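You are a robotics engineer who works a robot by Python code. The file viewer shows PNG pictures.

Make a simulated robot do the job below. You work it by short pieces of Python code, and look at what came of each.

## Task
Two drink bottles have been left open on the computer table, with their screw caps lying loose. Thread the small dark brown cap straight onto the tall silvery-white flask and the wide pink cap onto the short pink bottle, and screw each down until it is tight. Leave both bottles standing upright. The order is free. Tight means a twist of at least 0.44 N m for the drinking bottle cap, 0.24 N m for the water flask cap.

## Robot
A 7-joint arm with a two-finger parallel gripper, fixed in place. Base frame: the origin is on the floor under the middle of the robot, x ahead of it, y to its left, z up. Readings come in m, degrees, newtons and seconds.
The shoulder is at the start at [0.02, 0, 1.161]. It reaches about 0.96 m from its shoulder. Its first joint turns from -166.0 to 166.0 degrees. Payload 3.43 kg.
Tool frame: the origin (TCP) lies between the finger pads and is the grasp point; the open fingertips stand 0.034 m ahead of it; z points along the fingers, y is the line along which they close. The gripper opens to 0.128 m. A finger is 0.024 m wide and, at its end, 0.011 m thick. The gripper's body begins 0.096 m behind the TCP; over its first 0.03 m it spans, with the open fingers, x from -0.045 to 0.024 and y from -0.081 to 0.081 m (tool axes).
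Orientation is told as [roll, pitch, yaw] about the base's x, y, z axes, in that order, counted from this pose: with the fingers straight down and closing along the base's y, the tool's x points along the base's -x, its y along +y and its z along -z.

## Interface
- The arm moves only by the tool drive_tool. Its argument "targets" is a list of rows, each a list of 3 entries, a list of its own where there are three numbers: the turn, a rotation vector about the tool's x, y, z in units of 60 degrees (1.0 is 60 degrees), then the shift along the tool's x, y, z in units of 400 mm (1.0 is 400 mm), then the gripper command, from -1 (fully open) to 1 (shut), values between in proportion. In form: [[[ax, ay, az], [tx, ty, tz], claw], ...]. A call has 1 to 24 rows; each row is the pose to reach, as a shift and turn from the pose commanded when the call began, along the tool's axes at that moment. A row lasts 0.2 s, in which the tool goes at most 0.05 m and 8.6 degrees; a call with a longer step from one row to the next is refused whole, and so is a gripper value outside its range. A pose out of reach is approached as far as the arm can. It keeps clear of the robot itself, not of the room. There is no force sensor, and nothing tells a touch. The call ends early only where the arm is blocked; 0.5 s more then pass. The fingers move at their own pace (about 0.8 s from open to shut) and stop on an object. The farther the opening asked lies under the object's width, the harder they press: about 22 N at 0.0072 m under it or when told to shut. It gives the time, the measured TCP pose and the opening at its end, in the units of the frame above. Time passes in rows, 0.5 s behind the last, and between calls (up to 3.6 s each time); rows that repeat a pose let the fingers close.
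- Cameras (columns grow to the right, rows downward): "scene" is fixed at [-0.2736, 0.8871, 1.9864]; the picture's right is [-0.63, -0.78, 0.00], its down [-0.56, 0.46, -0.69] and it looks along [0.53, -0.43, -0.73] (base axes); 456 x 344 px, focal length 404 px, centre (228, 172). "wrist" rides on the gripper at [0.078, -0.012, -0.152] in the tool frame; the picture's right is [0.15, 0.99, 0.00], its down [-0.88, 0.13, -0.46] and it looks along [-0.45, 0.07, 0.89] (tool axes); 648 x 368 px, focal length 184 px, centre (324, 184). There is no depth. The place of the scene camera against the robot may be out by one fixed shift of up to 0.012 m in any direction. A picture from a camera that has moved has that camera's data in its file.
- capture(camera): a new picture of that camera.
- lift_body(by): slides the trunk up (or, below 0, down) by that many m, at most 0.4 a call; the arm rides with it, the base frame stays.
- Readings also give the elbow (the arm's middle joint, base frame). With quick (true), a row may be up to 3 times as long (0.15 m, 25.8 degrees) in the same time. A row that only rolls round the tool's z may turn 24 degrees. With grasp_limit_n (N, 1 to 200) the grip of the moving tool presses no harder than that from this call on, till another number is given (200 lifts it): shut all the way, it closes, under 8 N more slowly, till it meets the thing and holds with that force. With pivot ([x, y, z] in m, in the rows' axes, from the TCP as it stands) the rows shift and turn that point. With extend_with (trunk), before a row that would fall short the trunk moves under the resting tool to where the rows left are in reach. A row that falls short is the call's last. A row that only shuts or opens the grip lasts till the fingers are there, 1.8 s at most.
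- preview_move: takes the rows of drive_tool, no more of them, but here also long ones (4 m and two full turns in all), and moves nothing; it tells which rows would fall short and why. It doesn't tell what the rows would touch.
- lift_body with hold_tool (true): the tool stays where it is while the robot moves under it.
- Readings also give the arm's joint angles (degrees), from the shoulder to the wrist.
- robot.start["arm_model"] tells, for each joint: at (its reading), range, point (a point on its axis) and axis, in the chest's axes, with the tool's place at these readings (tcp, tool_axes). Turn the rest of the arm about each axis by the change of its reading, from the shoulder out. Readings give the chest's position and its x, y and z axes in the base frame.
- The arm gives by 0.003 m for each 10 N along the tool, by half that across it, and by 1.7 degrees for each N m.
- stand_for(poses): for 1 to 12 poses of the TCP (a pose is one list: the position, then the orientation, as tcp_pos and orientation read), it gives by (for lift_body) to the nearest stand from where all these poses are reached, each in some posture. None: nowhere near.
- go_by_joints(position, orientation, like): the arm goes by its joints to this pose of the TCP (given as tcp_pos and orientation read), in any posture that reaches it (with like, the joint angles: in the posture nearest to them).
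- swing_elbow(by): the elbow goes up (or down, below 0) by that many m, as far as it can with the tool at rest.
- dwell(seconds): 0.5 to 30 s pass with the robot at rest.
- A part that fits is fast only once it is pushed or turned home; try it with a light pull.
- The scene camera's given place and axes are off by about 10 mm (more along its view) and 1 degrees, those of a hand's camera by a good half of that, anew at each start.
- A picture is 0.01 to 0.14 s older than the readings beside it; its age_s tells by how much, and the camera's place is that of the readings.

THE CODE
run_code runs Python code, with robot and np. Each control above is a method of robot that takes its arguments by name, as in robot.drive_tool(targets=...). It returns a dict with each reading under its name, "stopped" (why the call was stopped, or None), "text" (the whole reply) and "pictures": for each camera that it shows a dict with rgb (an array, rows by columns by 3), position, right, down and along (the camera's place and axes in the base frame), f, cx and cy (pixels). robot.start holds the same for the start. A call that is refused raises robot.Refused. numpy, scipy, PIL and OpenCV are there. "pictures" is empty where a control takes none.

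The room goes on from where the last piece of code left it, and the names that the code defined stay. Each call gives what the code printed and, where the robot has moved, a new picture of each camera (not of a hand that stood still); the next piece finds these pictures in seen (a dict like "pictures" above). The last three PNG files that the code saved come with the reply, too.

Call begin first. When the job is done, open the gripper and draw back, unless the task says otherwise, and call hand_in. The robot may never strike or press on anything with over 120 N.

Request:
begin()

```text
The code runs in /workdir/runs/start0.
time: 0.0
tcp_pos: [0.4093, -0.0077, 1.2964]
orientation: [0.0, 0.0, 0.0]
opening: 0.1281
joint angles: [14.1, 0.3, 13.0, 91.3, -0.1, 88.4, -1.1]
elbow: [0.0587, -0.0008, 1.523]
trunk travel left (down, up): [-0.225, 0.099]
chest position: [-0.0006, 0.0004, 1.161]
chest axes: [[1.0, 0.0, 0.0], [0.0, 1.0, 0.0], [0.0, 0.0, 1.0]]
at 0 s; pictures: scene, wrist
```

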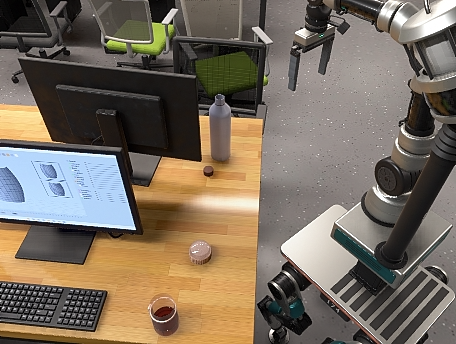

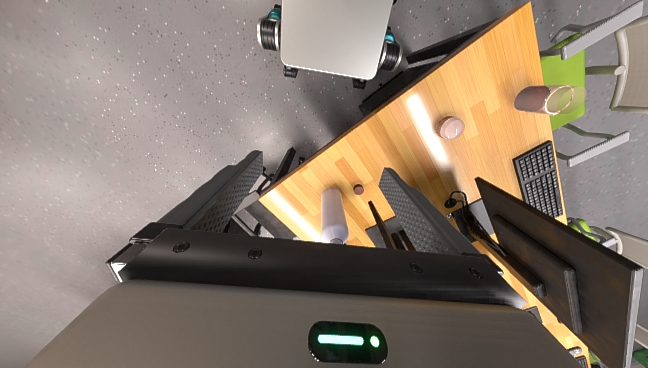

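```python
import numpy as np, cv2
from PIL import Image
s=robot.start
for k,v in s.items():
    if k not in('pictures',): print(k,v)
for c,p in s['pictures'].items():
    print(c,{k:v for k,v in p.items() if k!='rgb'})
Image.fromarray(s['pictures']['scene']['rgb']).resize((1368,1032),Image.LANCZOS).save('a.png')
Image.fromarray(s['pictures']['wrist']['rgb']).resize((1620,920),Image.LANCZOS).save('b.png')
```

```text
stopped None
text time: 0.0
tcp_pos: [0.4093, -0.0077, 1.2964]
orientation: [0.0, 0.0, 0.0]
opening: 0.1281
joint angles: [14.1, 0.3, 13.0, 91.3, -0.1, 88.4, -1.1]
elbow: [0.0587, -0.0008, 1.523]
trunk travel left (down, up): [-0.225, 0.099]
chest position: [-0.0006, 0.0004, 1.161]
chest axes: [[1.0, 0.0, 0.0], [0.0, 1.0, 0.0], [0.0, 0.0, 1.0]]
time 0.0
tcp_pos [0.4093, -0.0077, 1.2964]
orientation [0.0, 0.0, 0.0]
opening 0.1281
joint angles [14.1, 0.3, 13.0, 91.3, -0.1, 88.4, -1.1]
elbow [0.0587, -0.0008, 1.523]
trunk travel left (down, up) [-0.225, 0.099]
chest position [-0.0006, 0.0004, 1.161]
chest axes [[1.0, 0.0, 0.0], [0.0, 1.0, 0.0], [0.0, 0.0, 1.0]]
arm_model {'at': [14.11, 0.27, 13.03, 91.29, -0.07, 88.45, -1.07], 'range': [[-164.0, 164.0], [-84.0, 118.0], [-147.0, 147.0], [2.0, 147.0], [-164.0, 164.0], [-115.0, 115.0], [-172.0, 172.0]], 'point': [[0.02, 0.0, -0.15], [0.02, 0.0, 0.0], [0.0205, -0.0001, 0.108], [0.0577, -0.0011, 0.3598], [0.1706, -0.0033, 0.3928], [0.4084, -0.0077, 0.3863], [0.4084, -0.0077, 0.3163]], 'axis': [[0.0, 0.0, -1.0], [0.2438, 0.9698, 0.0], [0.0046, -0.0012, 1.0], [0.0188, 0.9998, 0.0011], [0.9995, -0.0188, -0.0272], [0.0188, 0.9998, -0.0001], [-0.0001, -0.0001, -1.0]], 'slides': [False, False, False, False, False, False, False], 'tcp': [0.4084, -0.0077, 0.1353], 'tool_axes': [[-1.0, 0.0001, 0.0001], [0.0001, 1.0, -0.0001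], [-0.0001, -0.0001, -1.0]]}
scene {'position': array([-0.2736,  0.8871,  1.9864]), 'right': array([-0.6315, -0.7753,  0.    ]), 'down': array([-0.5647,  0.46  , -0.6852]), 'along': array([ 0.5313, -0.4328, -0.7283]), 'f': 403.6, 'cx': 228.0, 'cy': 172.0, 'age_s': 0.022}
wrist {'position': array([ 0.3293, -0.0198,  1.4505]), 'right': array([-1.463e-01,  9.892e-01,  5.000e-04]), 'down': array([0.8805, 0.13  , 0.4558]), 'along': array([ 0.4509,  0.0671, -0.8901]), 'f': 184.2, 'cx': 324.0, 'cy': 184.0, 'age_s': 0.033}
at 0 s; pictures: a.png, b.png
```

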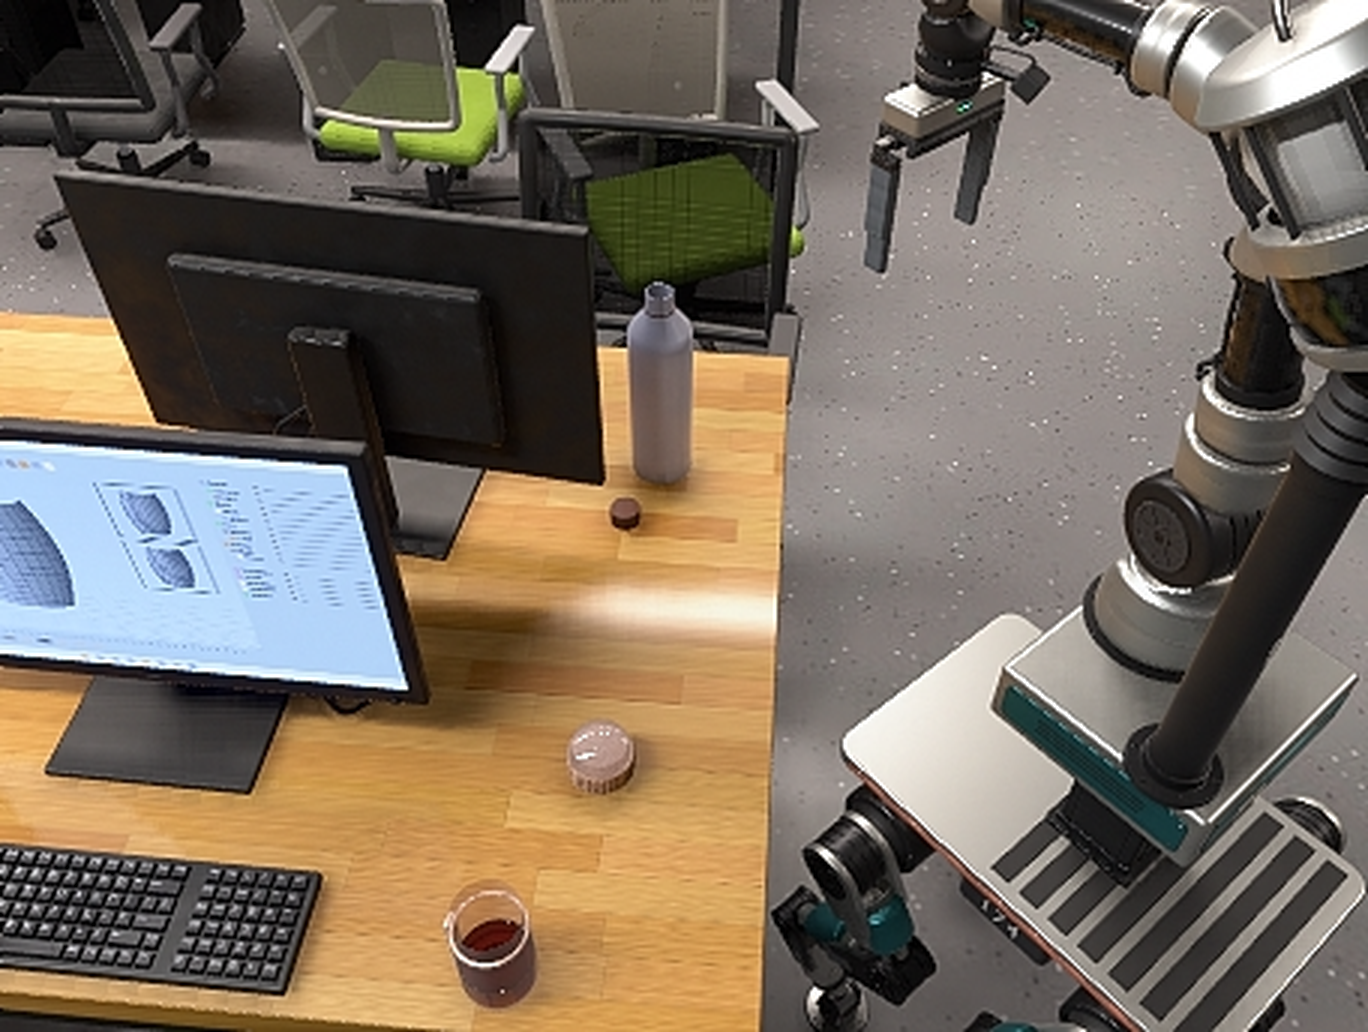

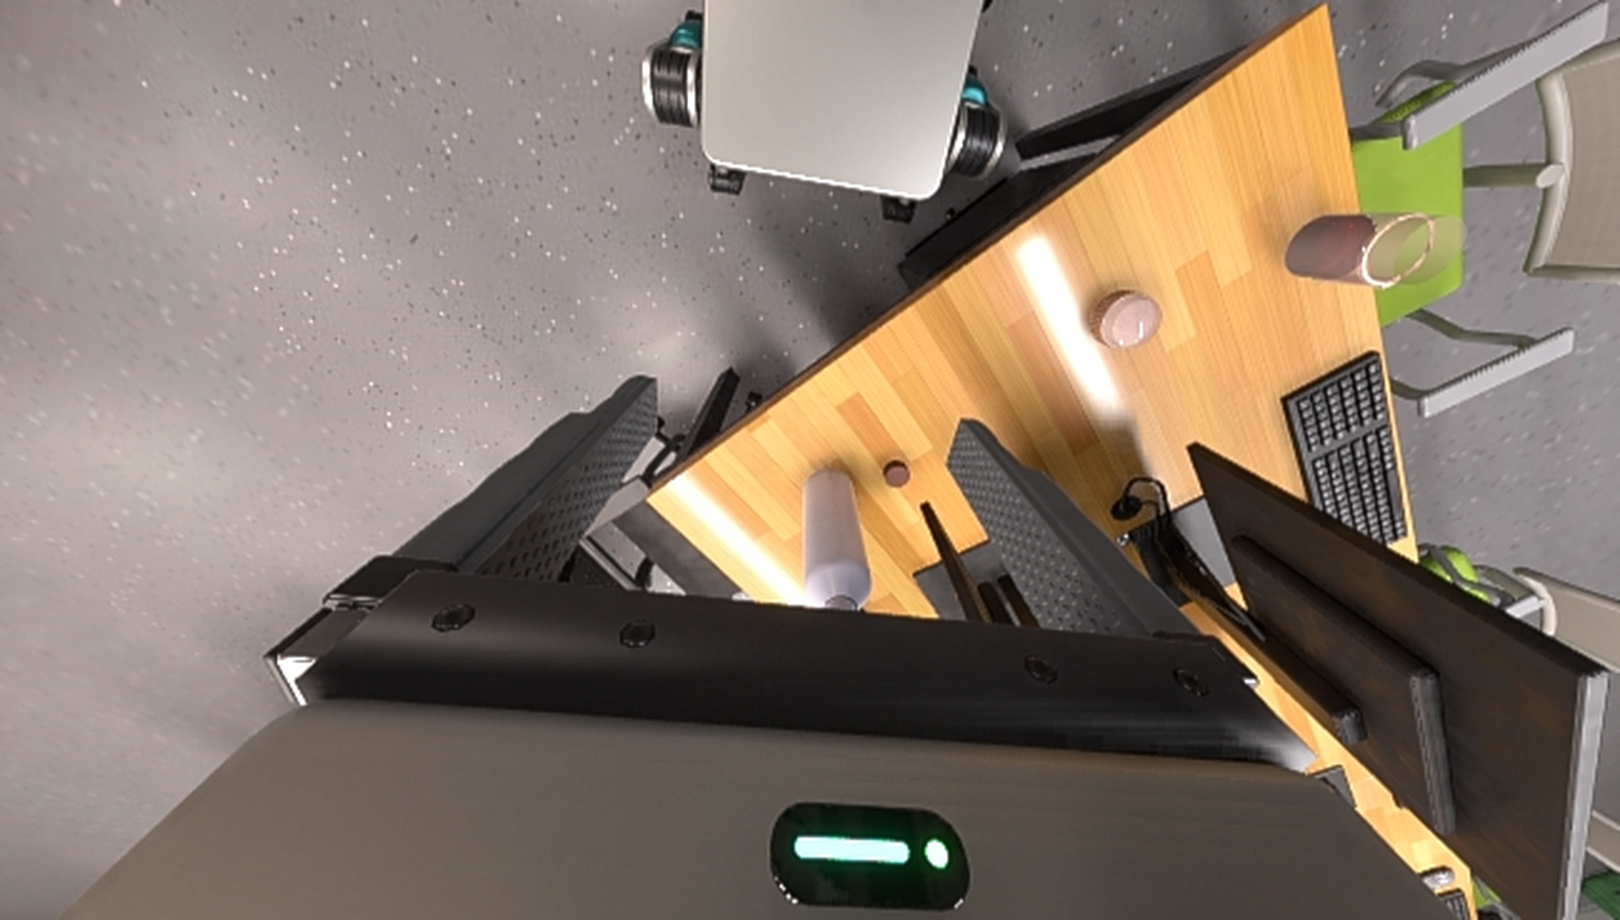

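```python
from scipy.spatial.transform import Rotation as Rot
def ray(p,u,v):
    d=p['along']+p['right']*(u-p['cx'])/p['f']+p['down']*(v-p['cy'])/p['f']
    return np.array(p['position']),d/np.linalg.norm(d)
def tri(rays):
    A=np.zeros((3,3));b=np.zeros(3)
    for o,d in rays:
        M=np.eye(3)-np.outer(d,d);A+=M;b+=M@o
    x=np.linalg.solve(A,b)
    return x,[np.linalg.norm(np.cross(x-o,d)) for o,d in rays]
def onz(p,u,v,z):
    o,d=ray(p,u,v);return o+d*(z-o[2])/d[2]
def proj(p,X):
    d=np.array(X)-p['position'];z=d@p['along']
    return np.stack([p['cx']+p['f']*(d@p['right'])/z,p['cy']+p['f']*(d@p['down'])/z],-1)
S0=s['pictures']['scene'];W0=s['pictures']['wrist']
for n,a,b in [('brown',(625,508),(896,474)),('pinkcap',(601,748),(1128,320)),('corner',(789,357),(648,497)),('rim',(490,932),(1398,250)),('flasktop',(659,291),(842,606)),('kb',(322,873),(1283,398)),('kb2',(285,993),(1378,353)),('mon',(605,482),(925,503)),('mon2',(430,700),(1193,445))]:
    print(n,tri([ray(S0,a[0]/3,a[1]/3),ray(W0,b[0]/2.5,b[1]/2.5)]))
def crop(p,box,sc,name):
    im=Image.fromarray(p['rgb']).crop(box);im=im.resize((im.width*sc,im.height*sc),Image.BICUBIC);im.save(name)
crop(S0,(130,220,250,344),8,'a.png')
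crop(S0,(170,80,270,190),8,'b.png')
crop(W0,(420,60,610,160),8,'c.png')
```

```text
brown (array([0.70674772, 0.19367291, 0.72547289]), [np.float64(0.0044156328512602394), np.float64(0.004415632851260222)])
pinkcap (array([0.39030003, 0.4667723 , 0.751633  ]), [np.float64(0.005806774651368372), np.float64(0.005806774651368499)])
corner (array([ 0.85529336, -0.26567761,  0.67292575]), [np.float64(0.0034379655045446867), np.float64(0.0034379655045449677)])
rim (array([0.25257729, 0.70519519, 0.82575546]), [np.float64(0.0018584186496160837), np.float64(0.0018584186496160514)])
flasktop (array([0.75677026, 0.08445736, 1.02058679]), [np.float64(0.00891408362771901), np.float64(0.008914083627719028)])
kb (array([0.47237674, 0.79733067, 0.72452339]), [np.float64(0.004406572579999221), np.float64(0.004406572579998993)])
kb2 (array([0.37733089, 0.89192528, 0.72874845]), [np.float64(0.00031757543257072664), np.float64(0.00031757543257077364)])
mon (array([0.70725227, 0.22863777, 0.80485937]), [np.float64(0.0003465885225609), np.float64(0.00034658852256083287)])
mon2 (array([0.54128303, 0.60472861, 0.81265094]), [np.float64(5.069038111693159e-05), np.float64(5.069038111692269e-05)])
at 0 s; pictures: a.png, b.png, c.png
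```

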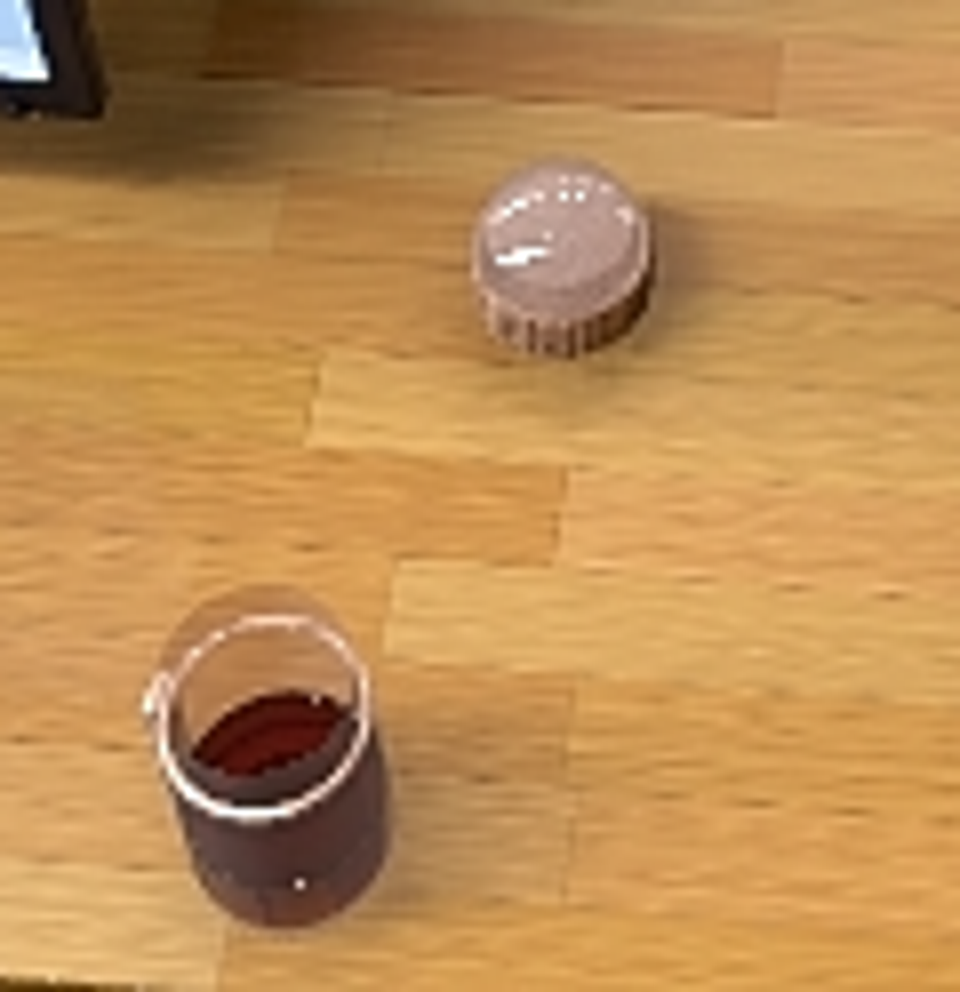

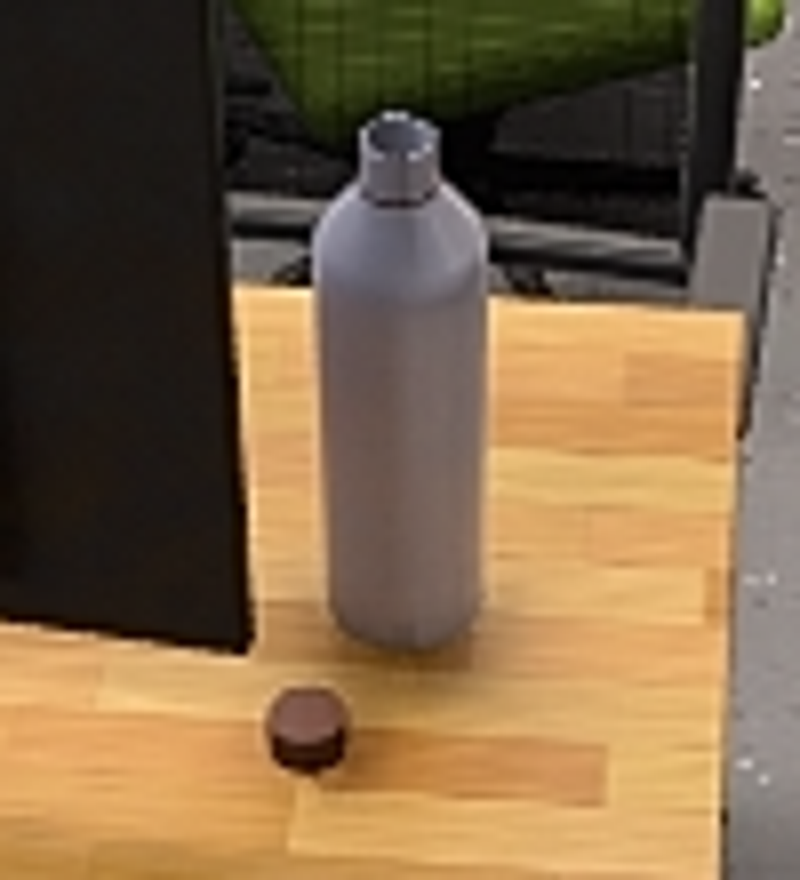

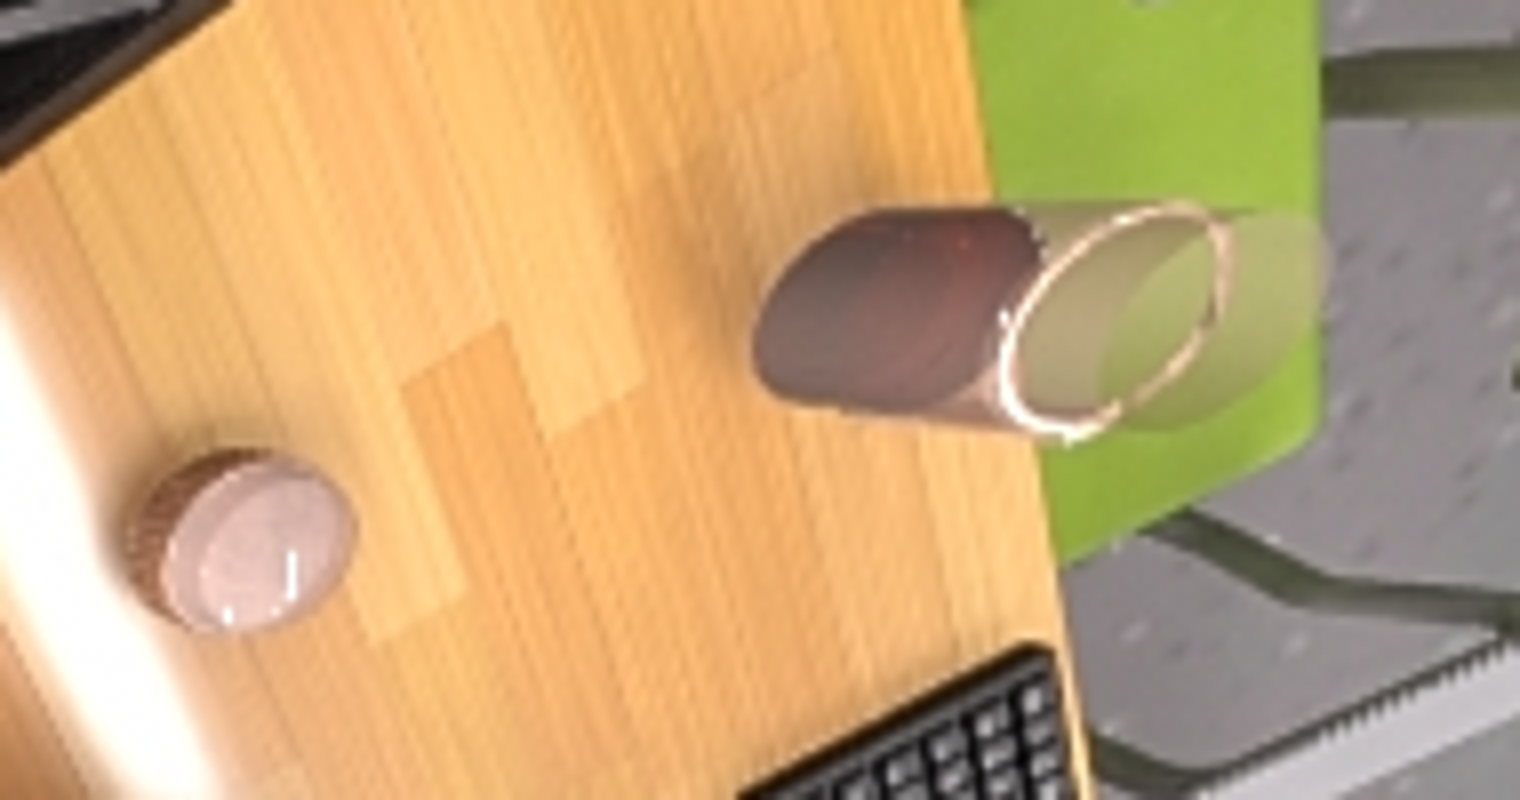

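```python
print('mon2 top',tri([ray(S0,363/3,441/3),ray(W0,1606/2.5,672/2.5)]))
o,d=ray(S0,588/3,228/3)
for z in (1.05,1.1,1.15,1.2): print(z,o+d*(z-o[2])/d[2])
o,d=ray(S0,58/3,174/3)
for z in (1.05,1.1,1.15,1.2): print(z,o+d*(z-o[2])/d[2])
R0=np.diag([-1.,1,-1])
def o2R(o): return Rot.from_euler('xyz',o,degrees=True).as_matrix()@R0
def R2o(R): return Rot.from_matrix(R@R0.T).as_euler('xyz',degrees=True)
class St: pass
st=St(); st.p=np.array(s['tcp_pos']); st.R=o2R(s['orientation']); st.g=-1.; st.last=s
def mkrows(poses,p0=None,Rr=None):
    p0=st.p if p0 is None else p0; Rr=st.R if Rr is None else Rr
    return [[list(map(float,Rot.from_matrix(Rr.T@R).as_rotvec(degrees=True)/60)),list(map(float,Rr.T@(p-p0)/0.4)),float(g)] for p,R,g in poses]
def show(r):
    print('t',r['time'],'p',r['tcp_pos'],'o',r['orientation'],'open',r['opening'],'q',r['joint angles'],'stop',r['stopped'])
def send(poses,verbose=True,**kw):
    r=None
    for i in range(0,len(poses),24):
        ch=poses[i:i+24]
        r=robot.drive_tool(targets=mkrows(ch),**kw)
        st.p,st.R,st.g=np.array(ch[-1][0]),ch[-1][1],ch[-1][2]; st.last=r
        if r['stopped']:
            print('STOPPED',r['text']); st.p=np.array(r['tcp_pos']); st.R=o2R(r['orientation']); break
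    if verbose: show(r)
    return r
def interp(p0,Ra,p1,Rb,g,step=0.03,ang=6.):
    rv=Rot.from_matrix(Rb@Ra.T).as_rotvec()
    n=max(1,int(np.ceil(max(np.linalg.norm(p1-p0)/step,np.degrees(np.linalg.norm(rv))/ang)-1e-9)))
    return [(p0+(p1-p0)*k/n,Rot.from_rotvec(rv*k/n).as_matrix()@Ra,g) for k in range(1,n+1)]
def go(p=None,o=None,g=None,step=0.03,ang=6.,hold=1,**kw):
    p=st.p if p is None else np.array(p,float)
    R=st.R if o is None else (o2R(o) if np.ndim(o)==1 else o)
    g=st.g if g is None else g
    ps=interp(st.p,st.R,p,R,g,step,ang)
    return send(ps+[ps[-1]]*hold,**kw)
def prev(p,o):
    r=robot.preview_move(targets=mkrows([(np.array(p,float),o2R(o),st.g)])); print(r['text'])
for P in ([0.707,0.194,0.735,0,0,0],[0.757,0.084,1.02,0,0,0],[0.39,0.467,0.74,0,0,0],[0.25,0.70,0.86,0,0,60]):
    print(P,robot.stand_for(poses=[P]))
```

```text
mon2 top (array([0.53684745, 0.60341947, 1.2230747 ]), [np.float64(0.004185038213403556), np.float64(0.004185038213403425)])
1.05 [0.91187389 0.0907898  1.05      ]
1.1 [0.84857435 0.13330957 1.1       ]
1.15 [0.7852748  0.17582934 1.15      ]
1.2 [0.72197526 0.2183491  1.2       ]
1.05 [1.50775633 0.60361983 1.05      ]
1.1 [1.41263905 0.61875653 1.1       ]
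1.15 [1.31752178 0.63389323 1.15      ]
1.2 [1.2224045  0.64902994 1.2       ]
[0.707, 0.194, 0.735, 0, 0, 0] {'stopped': None, 'text': 'by: None', 'by': None, 'pictures': {}}
[0.757, 0.084, 1.02, 0, 0, 0] {'stopped': None, 'text': 'by: None', 'by': None, 'pictures': {}}
[0.39, 0.467, 0.74, 0, 0, 0] {'stopped': None, 'text': 'by: -0.1', 'by': -0.1, 'pictures': {}}
[0.25, 0.7, 0.86, 0, 0, 60] {'stopped': None, 'text': 'by: None', 'by': None, 'pictures': {}}
at 0 s; pictures: scene, wrist
```

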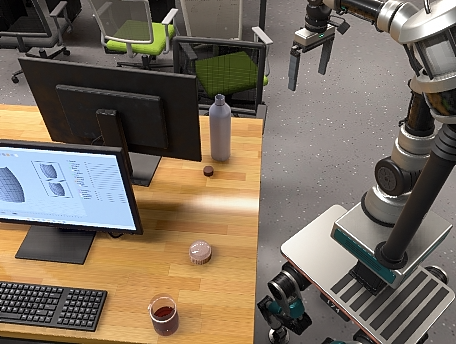

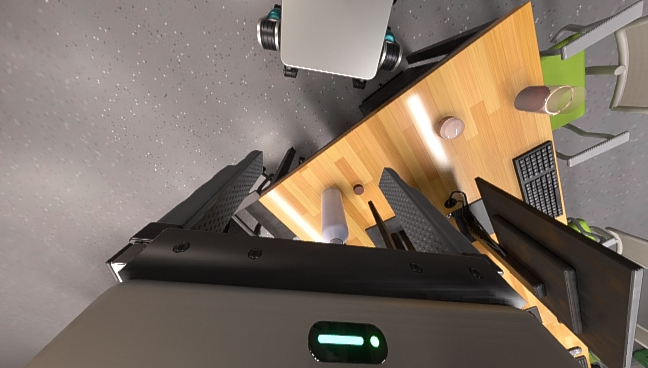

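```python
views=[]
def snap(tag='',save=None,sc=2):
    r=robot.capture(camera='wrist'); p=r['pictures']['wrist']
    l=st.last
    p=dict(p); p['tcp']=np.array(r.get('tcp_pos',l['tcp_pos'])); p['R']=o2R(r.get('orientation',l['orientation'])); p['tag']=tag; p['cmd']=(st.p.copy(),st.R.copy())
    views.append(p)
    if save: Image.fromarray(p['rgb']).resize((648*sc,368*sc),Image.BICUBIC).save(save)
    return p
go([0.42,0.25,1.2],[0,0,35])
r=robot.capture(camera='wrist'); print(r['text'], r.keys())
snap('v0','a.png')
go([0.42,0.33,1.0],[0,0,40])
snap('v1','b.png')
```

```text
t 2.6 p [0.4179, 0.2498, 1.199] o [-0.1, 0.0, 34.9] open 0.1281 q [-8.4, 15.6, 29.3, 90.3, -7.9, 76.2, 3.8] stop None
taken dict_keys(['stopped', 'text', 'taken', 'pictures'])
t 4.7 p [0.4209, 0.329, 1.0022] o [-0.1, 0.2, 39.8] open 0.1281 q [-20.3, 35.3, 25.9, 96.2, -18.6, 53.0, 13.6] stop None
at 5 s; pictures: scene, wrist, a.png, b.png
```

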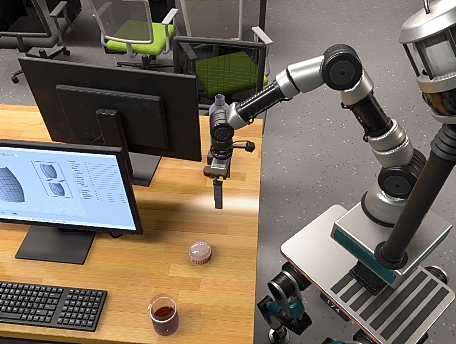

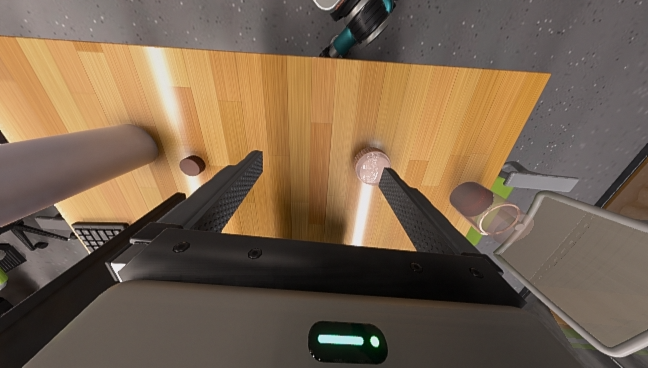

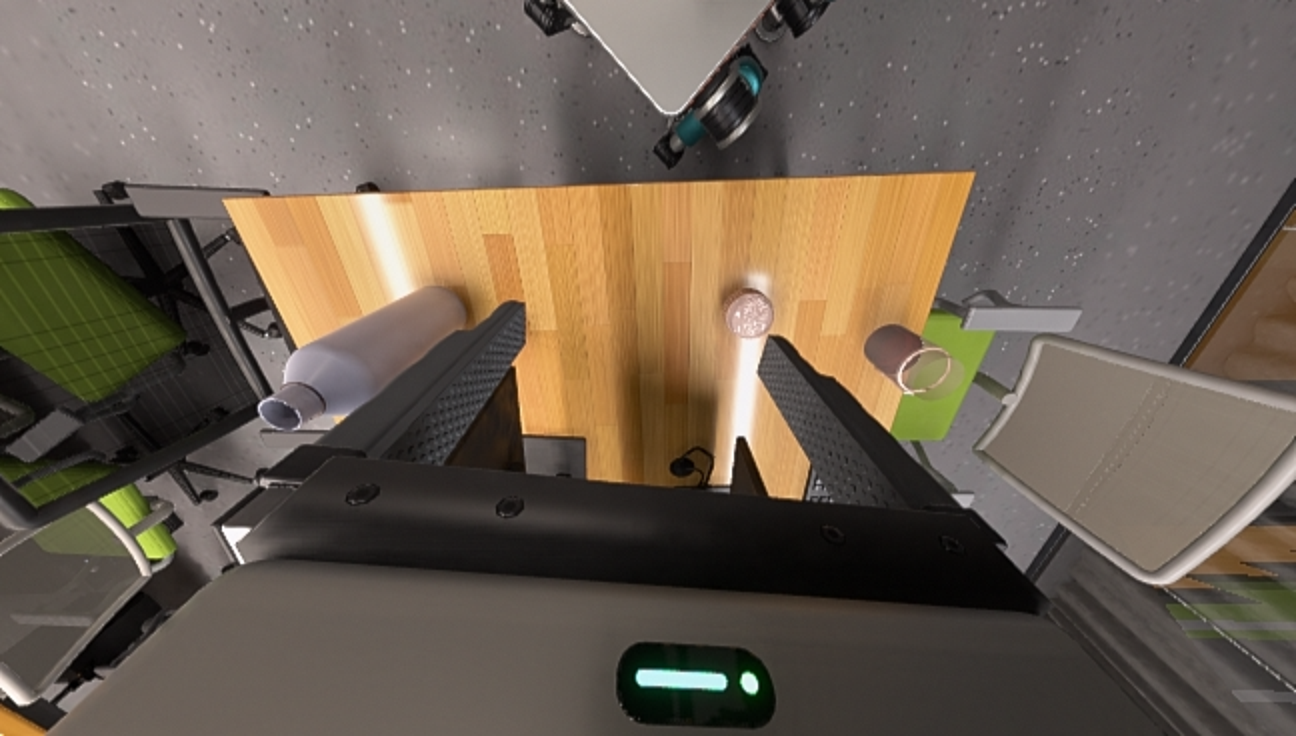

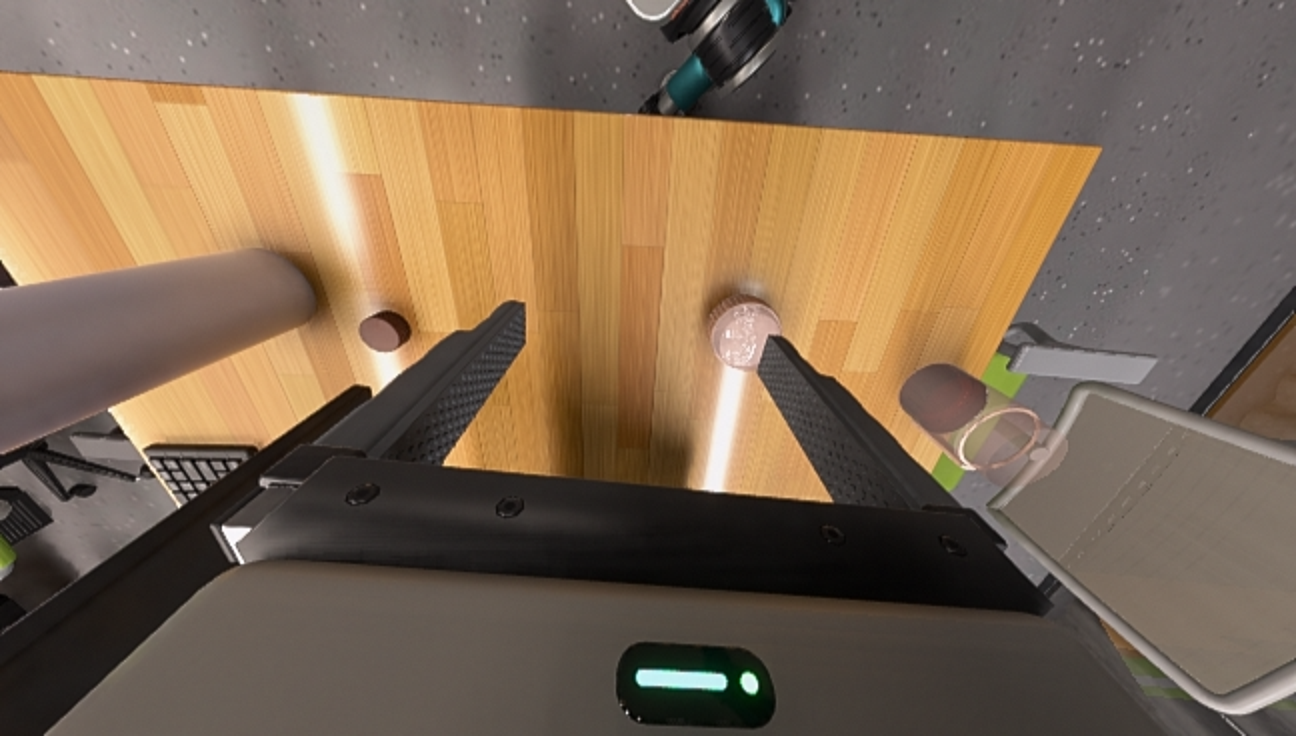

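```python
def snap(tag='',save=None,sc=2,dw=0.5):
    if dw:
        st.last=robot.dwell(seconds=dw)
    l=st.last
    p=dict(robot.capture(camera='wrist')['pictures']['wrist'])
    p['tcp']=np.array(l['tcp_pos']); p['R']=o2R(l['orientation']); p['tag']=tag; p['cmd']=(st.p.copy(),st.R.copy()); p['open']=l['opening']
    views.append(p)
    if save: Image.fromarray(p['rgb']).resize((648*sc,368*sc),Image.BICUBIC).save(save)
    print(tag,len(views)-1,l['tcp_pos'],l['orientation'],'err mm',np.round((p['tcp']-st.p)*1000,1),l['joint angles'])
    return p
snap('c0')
r=robot.lift_body(by=-0.1,hold_tool=True); show(r); print(r['chest position'])
snap('c1')
for i,(P,o) in enumerate([([0.42,0.33,0.88],[0,0,40]),([0.42,0.33,0.88],[0,0,100]),([0.42,0.33,0.88],[0,0,160]),([0.42,0.33,0.88],[0,0,60]),([0.42,0.33,0.88],[0,0,-20]),([0.42,0.33,0.88],[0,0,-80]),([0.42,0.33,0.88],[0,0,20])]):
    go(P,o,verbose=False,ang=8); snap('c%d'%(i+2))
def mont(idx,name,cols=2):
    ims=[views[i]['rgb'] for i in idx]
    while len(ims)%cols: ims.append(ims[0]*0)
    Image.fromarray(np.vstack([np.hstack(ims[i:i+cols]) for i in range(0,len(ims),cols)])).save(name)
mont(range(3,11),'a.png')
```

```text
c0 2 [0.4207, 0.3289, 1.0021] [-0.1, 0.1, 39.8] err mm [ 0.7 -1.1  2.1] [-20.3, 35.2, 26.0, 96.4, -18.6, 52.8, 13.6]
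t 7.1 p [0.4203, 0.3289, 1.0002] o [-0.1, 0.1, 39.8] open 0.1281 q [-17.4, 28.4, 30.3, 90.1, -15.3, 65.7, 11.1] stop None
[0.001, -0.0002, 1.0634]
c1 3 [0.4211, 0.3297, 1.0005] [-0.1, 0.1, 39.8] err mm [ 1.1 -0.3  0.5] [-17.4, 28.5, 30.3, 90.2, -15.4, 65.6, 11.2]
c2 4 [0.4228, 0.3291, 0.8808] [-0.1, 0.1, 39.8] err mm [ 2.8 -0.9  0.8] [-20.3, 37.6, 26.0, 96.9, -20.4, 50.3, 14.9]
c3 5 [0.4209, 0.3286, 0.882] [-0.1, 0.1, 99.9] err mm [ 0.9 -1.4  2. ] [-10.7, 41.0, 40.0, 97.2, -31.8, 53.6, -36.7]
c4 6 [0.4213, 0.3288, 0.8805] [-0.1, 0.1, 160.0] err mm [ 1.3 -1.2  0.5] [-3.1, 46.1, 52.1, 97.6, -42.3, 57.8, -89.7]
c5 7 [0.4212, 0.3296, 0.881] [-0.1, 0.1, 59.9] err mm [ 1.2 -0.4  1. ] [-17.6, 38.1, 30.0, 97.2, -23.6, 51.0, -2.6]
c6 8 [0.4216, 0.3291, 0.8807] [-0.2, 0.0, -20.0] err mm [ 1.6 -0.9  0.7] [-30.4, 35.1, 12.1, 97.0, -9.3, 49.1, 66.6]
c7 9 [0.4218, 0.3298, 0.8801] [-0.2, 0.1, -80.0] err mm [ 1.8 -0.2  0.1] [-41.1, 34.6, -2.5, 96.9, 2.1, 48.7, 117.7]
c8 10 [0.4203, 0.3278, 0.8803] [-0.1, -0.1, 20.1] err mm [ 0.3 -2.2  0.3] [-23.5, 36.1, 21.5, 97.4, -16.6, 49.6, 32.0]
at 27 s; pictures: scene, wrist, a.png
```

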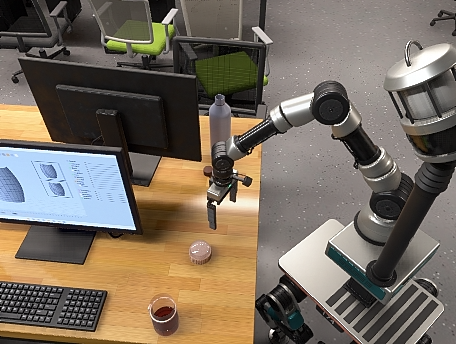

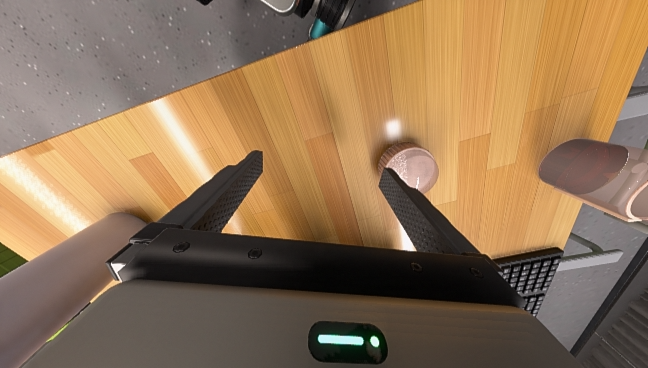

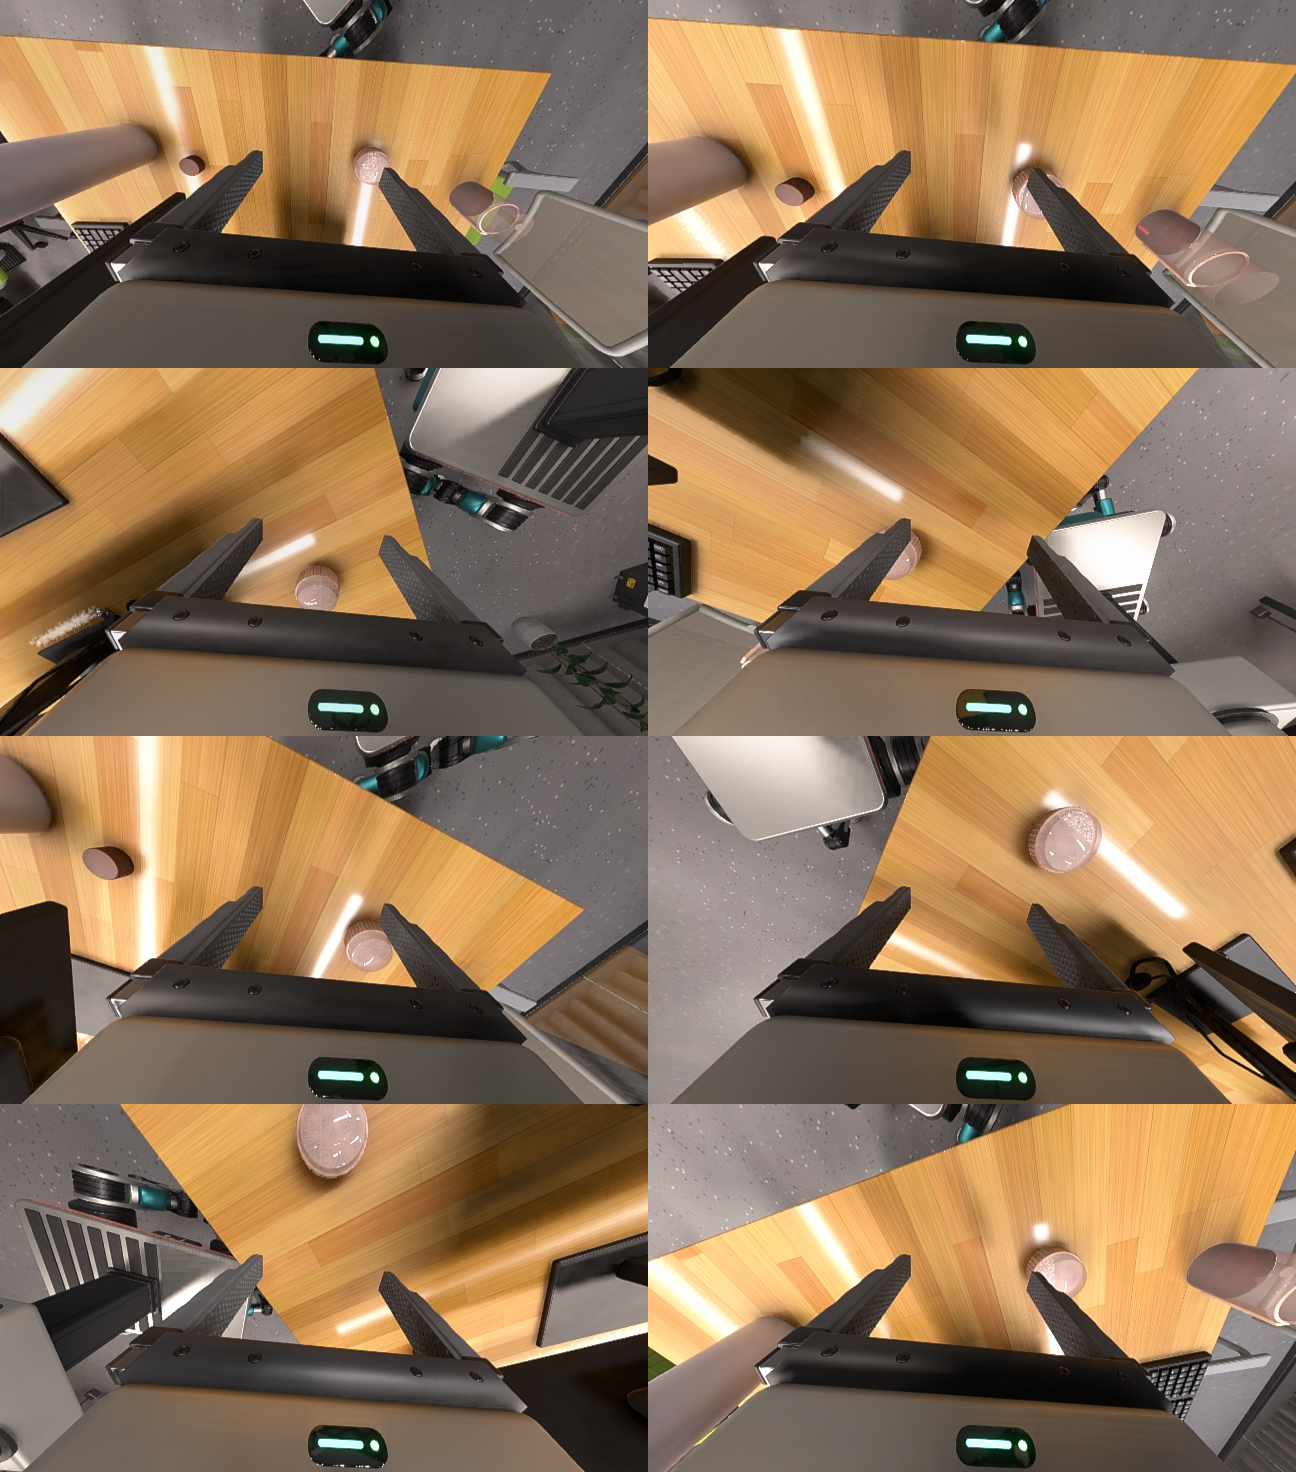

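```python
def ori(az,tilt,roll=0):
    # fingers lean outward along azimuth az by tilt; roll about the tool z
    return (Rot.from_euler('z',az,degrees=True)*Rot.from_euler('y',-tilt,degrees=True)).as_matrix()@R0@Rot.from_euler('z',roll,degrees=True).as_matrix()
print(ori(0,30)[:,2])
for i,(P,R) in enumerate([([0.46,0.30,0.80],ori(30,0)),([0.50,0.33,0.86],ori(35,30)),([0.42,0.28,0.86],ori(35,-20)),([0.47,0.22,0.86],Rot.from_rotvec(np.array([.82,.57,0])*np.radians(-25)).as_matrix()@ori(35,0)),([0.42,0.34,0.88],Rot.from_rotvec(np.array([.82,.57,0])*np.radians(25)).as_matrix()@ori(35,0)),([0.42,0.33,0.95],ori(35,0))]):
    go(P,R,verbose=False,ang=8); snap('d%d'%i)
mont(range(11,17),'a.png')
```

```text
[ 0.5        0.        -0.8660254]
d0 11 [0.4619, 0.2981, 0.803] [0.1, 0.0, 30.1] err mm [ 1.9 -1.9  3. ] [-19.4, 46.1, 20.4, 94.9, -21.5, 42.9, 19.9]
d1 12 [0.5018, 0.3293, 0.8633] [0.5, -30.0, 34.5] err mm [ 1.8 -0.7  3.3] [-27.4, 33.0, 8.1, 111.9, -31.7, 6.2, 28.9]
d2 13 [0.4215, 0.2762, 0.8604] [-0.1, 20.1, 35.0] err mm [ 1.5 -3.8  0.4] [-17.7, 47.8, 26.2, 84.4, -18.5, 72.9, 13.3]
d3 14 [0.4721, 0.218, 0.8625] [-25.0, 0.0, 34.9] err mm [ 2.1 -2.   2.5] [-28.4, 36.5, 12.4, 103.4, -43.1, 51.5, 34.4]
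d4 15 [0.421, 0.3376, 0.8814] [24.9, 0.0, 34.9] err mm [ 1.  -2.4  1.4] [1.2, 45.3, 42.2, 96.3, -4.9, 48.6, 0.0]
d5 16 [0.4214, 0.329, 0.9509] [0.0, 0.1, 35.1] err mm [ 1.4 -1.   0.9] [-16.2, 32.1, 31.7, 93.6, -18.8, 59.8, 18.6]
at 40 s; pictures: scene, wrist, a.png
```

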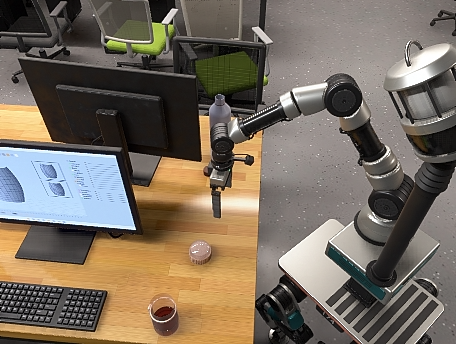

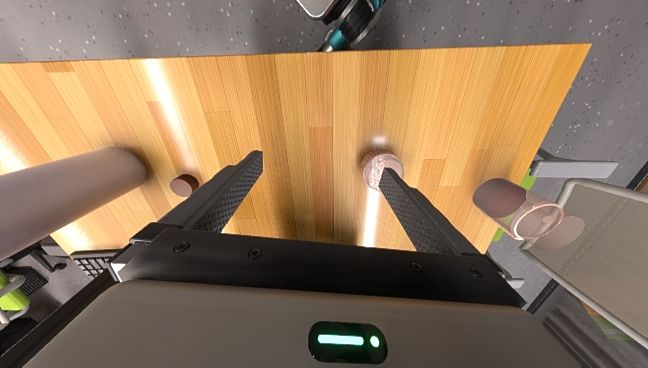

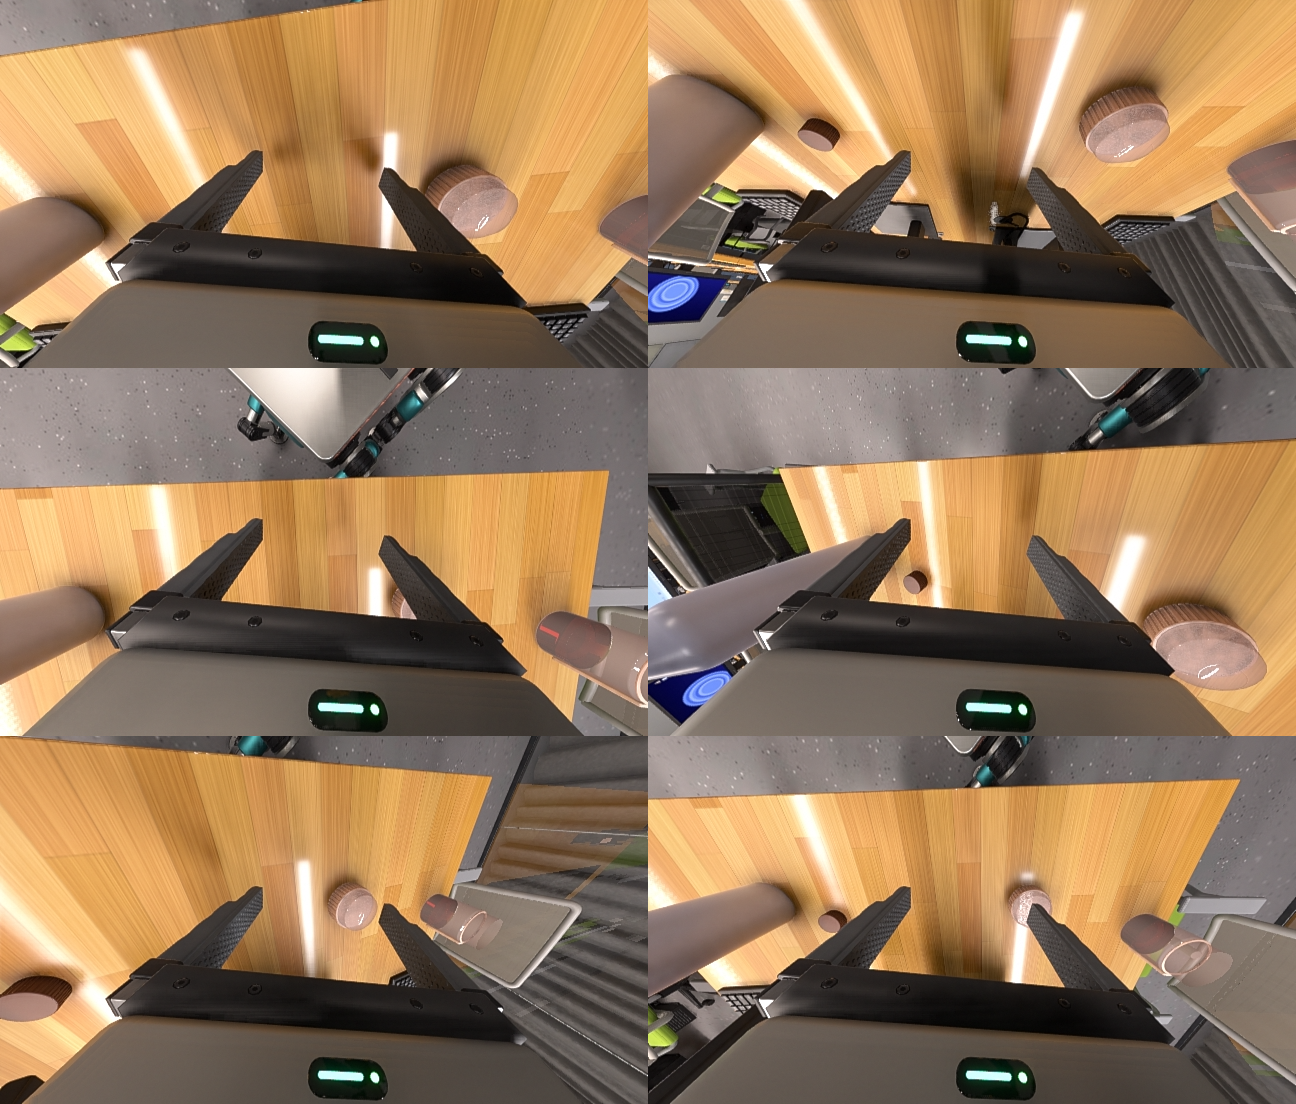

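```python
from scipy import ndimage as ndi
from scipy.optimize import least_squares, minimize
def camM(p): return np.stack([p['right'],p['down'],p['along']],1)
# nominal mount
ms=[(v['R'].T@(v['position']-v['tcp']),v['R'].T@camM(v)) for v in views[2:]]
t_nom=np.mean([m[0] for m in ms],0); M_nom=Rot.from_matrix([m[1] for m in ms]).mean().as_matrix()
print(t_nom,np.std([m[0] for m in ms],0),M_nom)
gm=np.ones((368,648),np.uint8)
cv2.fillPoly(gm,[np.array([(0,368),(20,355),(103,285),(104,258),(128,230),(155,218),(224,163),(256,146),(267,150),(267,175),(228,228),(412,244),(376,185),(380,164),(392,164),(422,186),(480,248),(497,253),(535,305),(600,368)])],0)
def cam(v,x,dp=None):
    Rt=Rot.from_matrix(camM(v)).as_matrix()@M_nom.T; pt=v['position']-Rt@t_nom
    if dp is not None:
        pt=pt+dp[:3]*1e-3; Rt=Rot.from_rotvec(np.radians(dp[3:])).as_matrix()@Rt
    M=Rt@Rot.from_rotvec(np.radians(x[3:6])).as_matrix()@M_nom
    return dict(rgb=v['rgb'],position=pt+Rt@(t_nom+x[:3]*1e-3),right=M[:,0],down=M[:,1],along=M[:,2],f=v['f'],cx=v['cx'],cy=v['cy'])
def woodmask(v):
    hsv=cv2.cvtColor(cv2.GaussianBlur(v['rgb'],(0,0),0.8),cv2.COLOR_RGB2HSV)
    m=((hsv[...,0]>=10)&(hsv[...,0]<=24)&(hsv[...,1]>105)&(hsv[...,2]>130)).astype(np.uint8)*gm
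    return cv2.erode(m,np.ones((5,5),np.uint8))
ea=np.array([np.cos(np.radians(37)),np.sin(np.radians(37)),0]); eb=np.array([-ea[1],ea[0],0])
A_,B_=np.meshgrid(np.arange(0.40,0.80,0.001),np.arange(-0.40,0.50,0.001),indexing='ij')
G=A_[...,None]*ea+B_[...,None]*eb
def ortho(c,z,img):
    uv=(proj(c,G+[0,0,z])-0.5).astype(np.float32)
    return cv2.remap(img,uv[...,0],uv[...,1],cv2.INTER_LINEAR,borderValue=0)
x0=np.zeros(6)
ims=[ortho(cam(views[i],x0),0.715,views[i]['rgb']*woodmask(views[i])[...,None]) for i in (3,4,6,9,11,13)]
Image.fromarray(np.vstack([np.hstack(ims[i:i+2]) for i in (0,2,4)])).save('a.png')
```

```text
[ 0.07777226 -0.01185978 -0.1539114 ] [0.00092668 0.00054519 0.00079819] [[ 1.46778785e-01 -8.80428404e-01 -4.50890023e-01]
 [ 9.89169323e-01  1.30734747e-01  6.67268860e-02]
 [ 1.98747125e-04 -4.55800670e-01  8.90081856e-01]]
at 40 s; pictures: a.png
```

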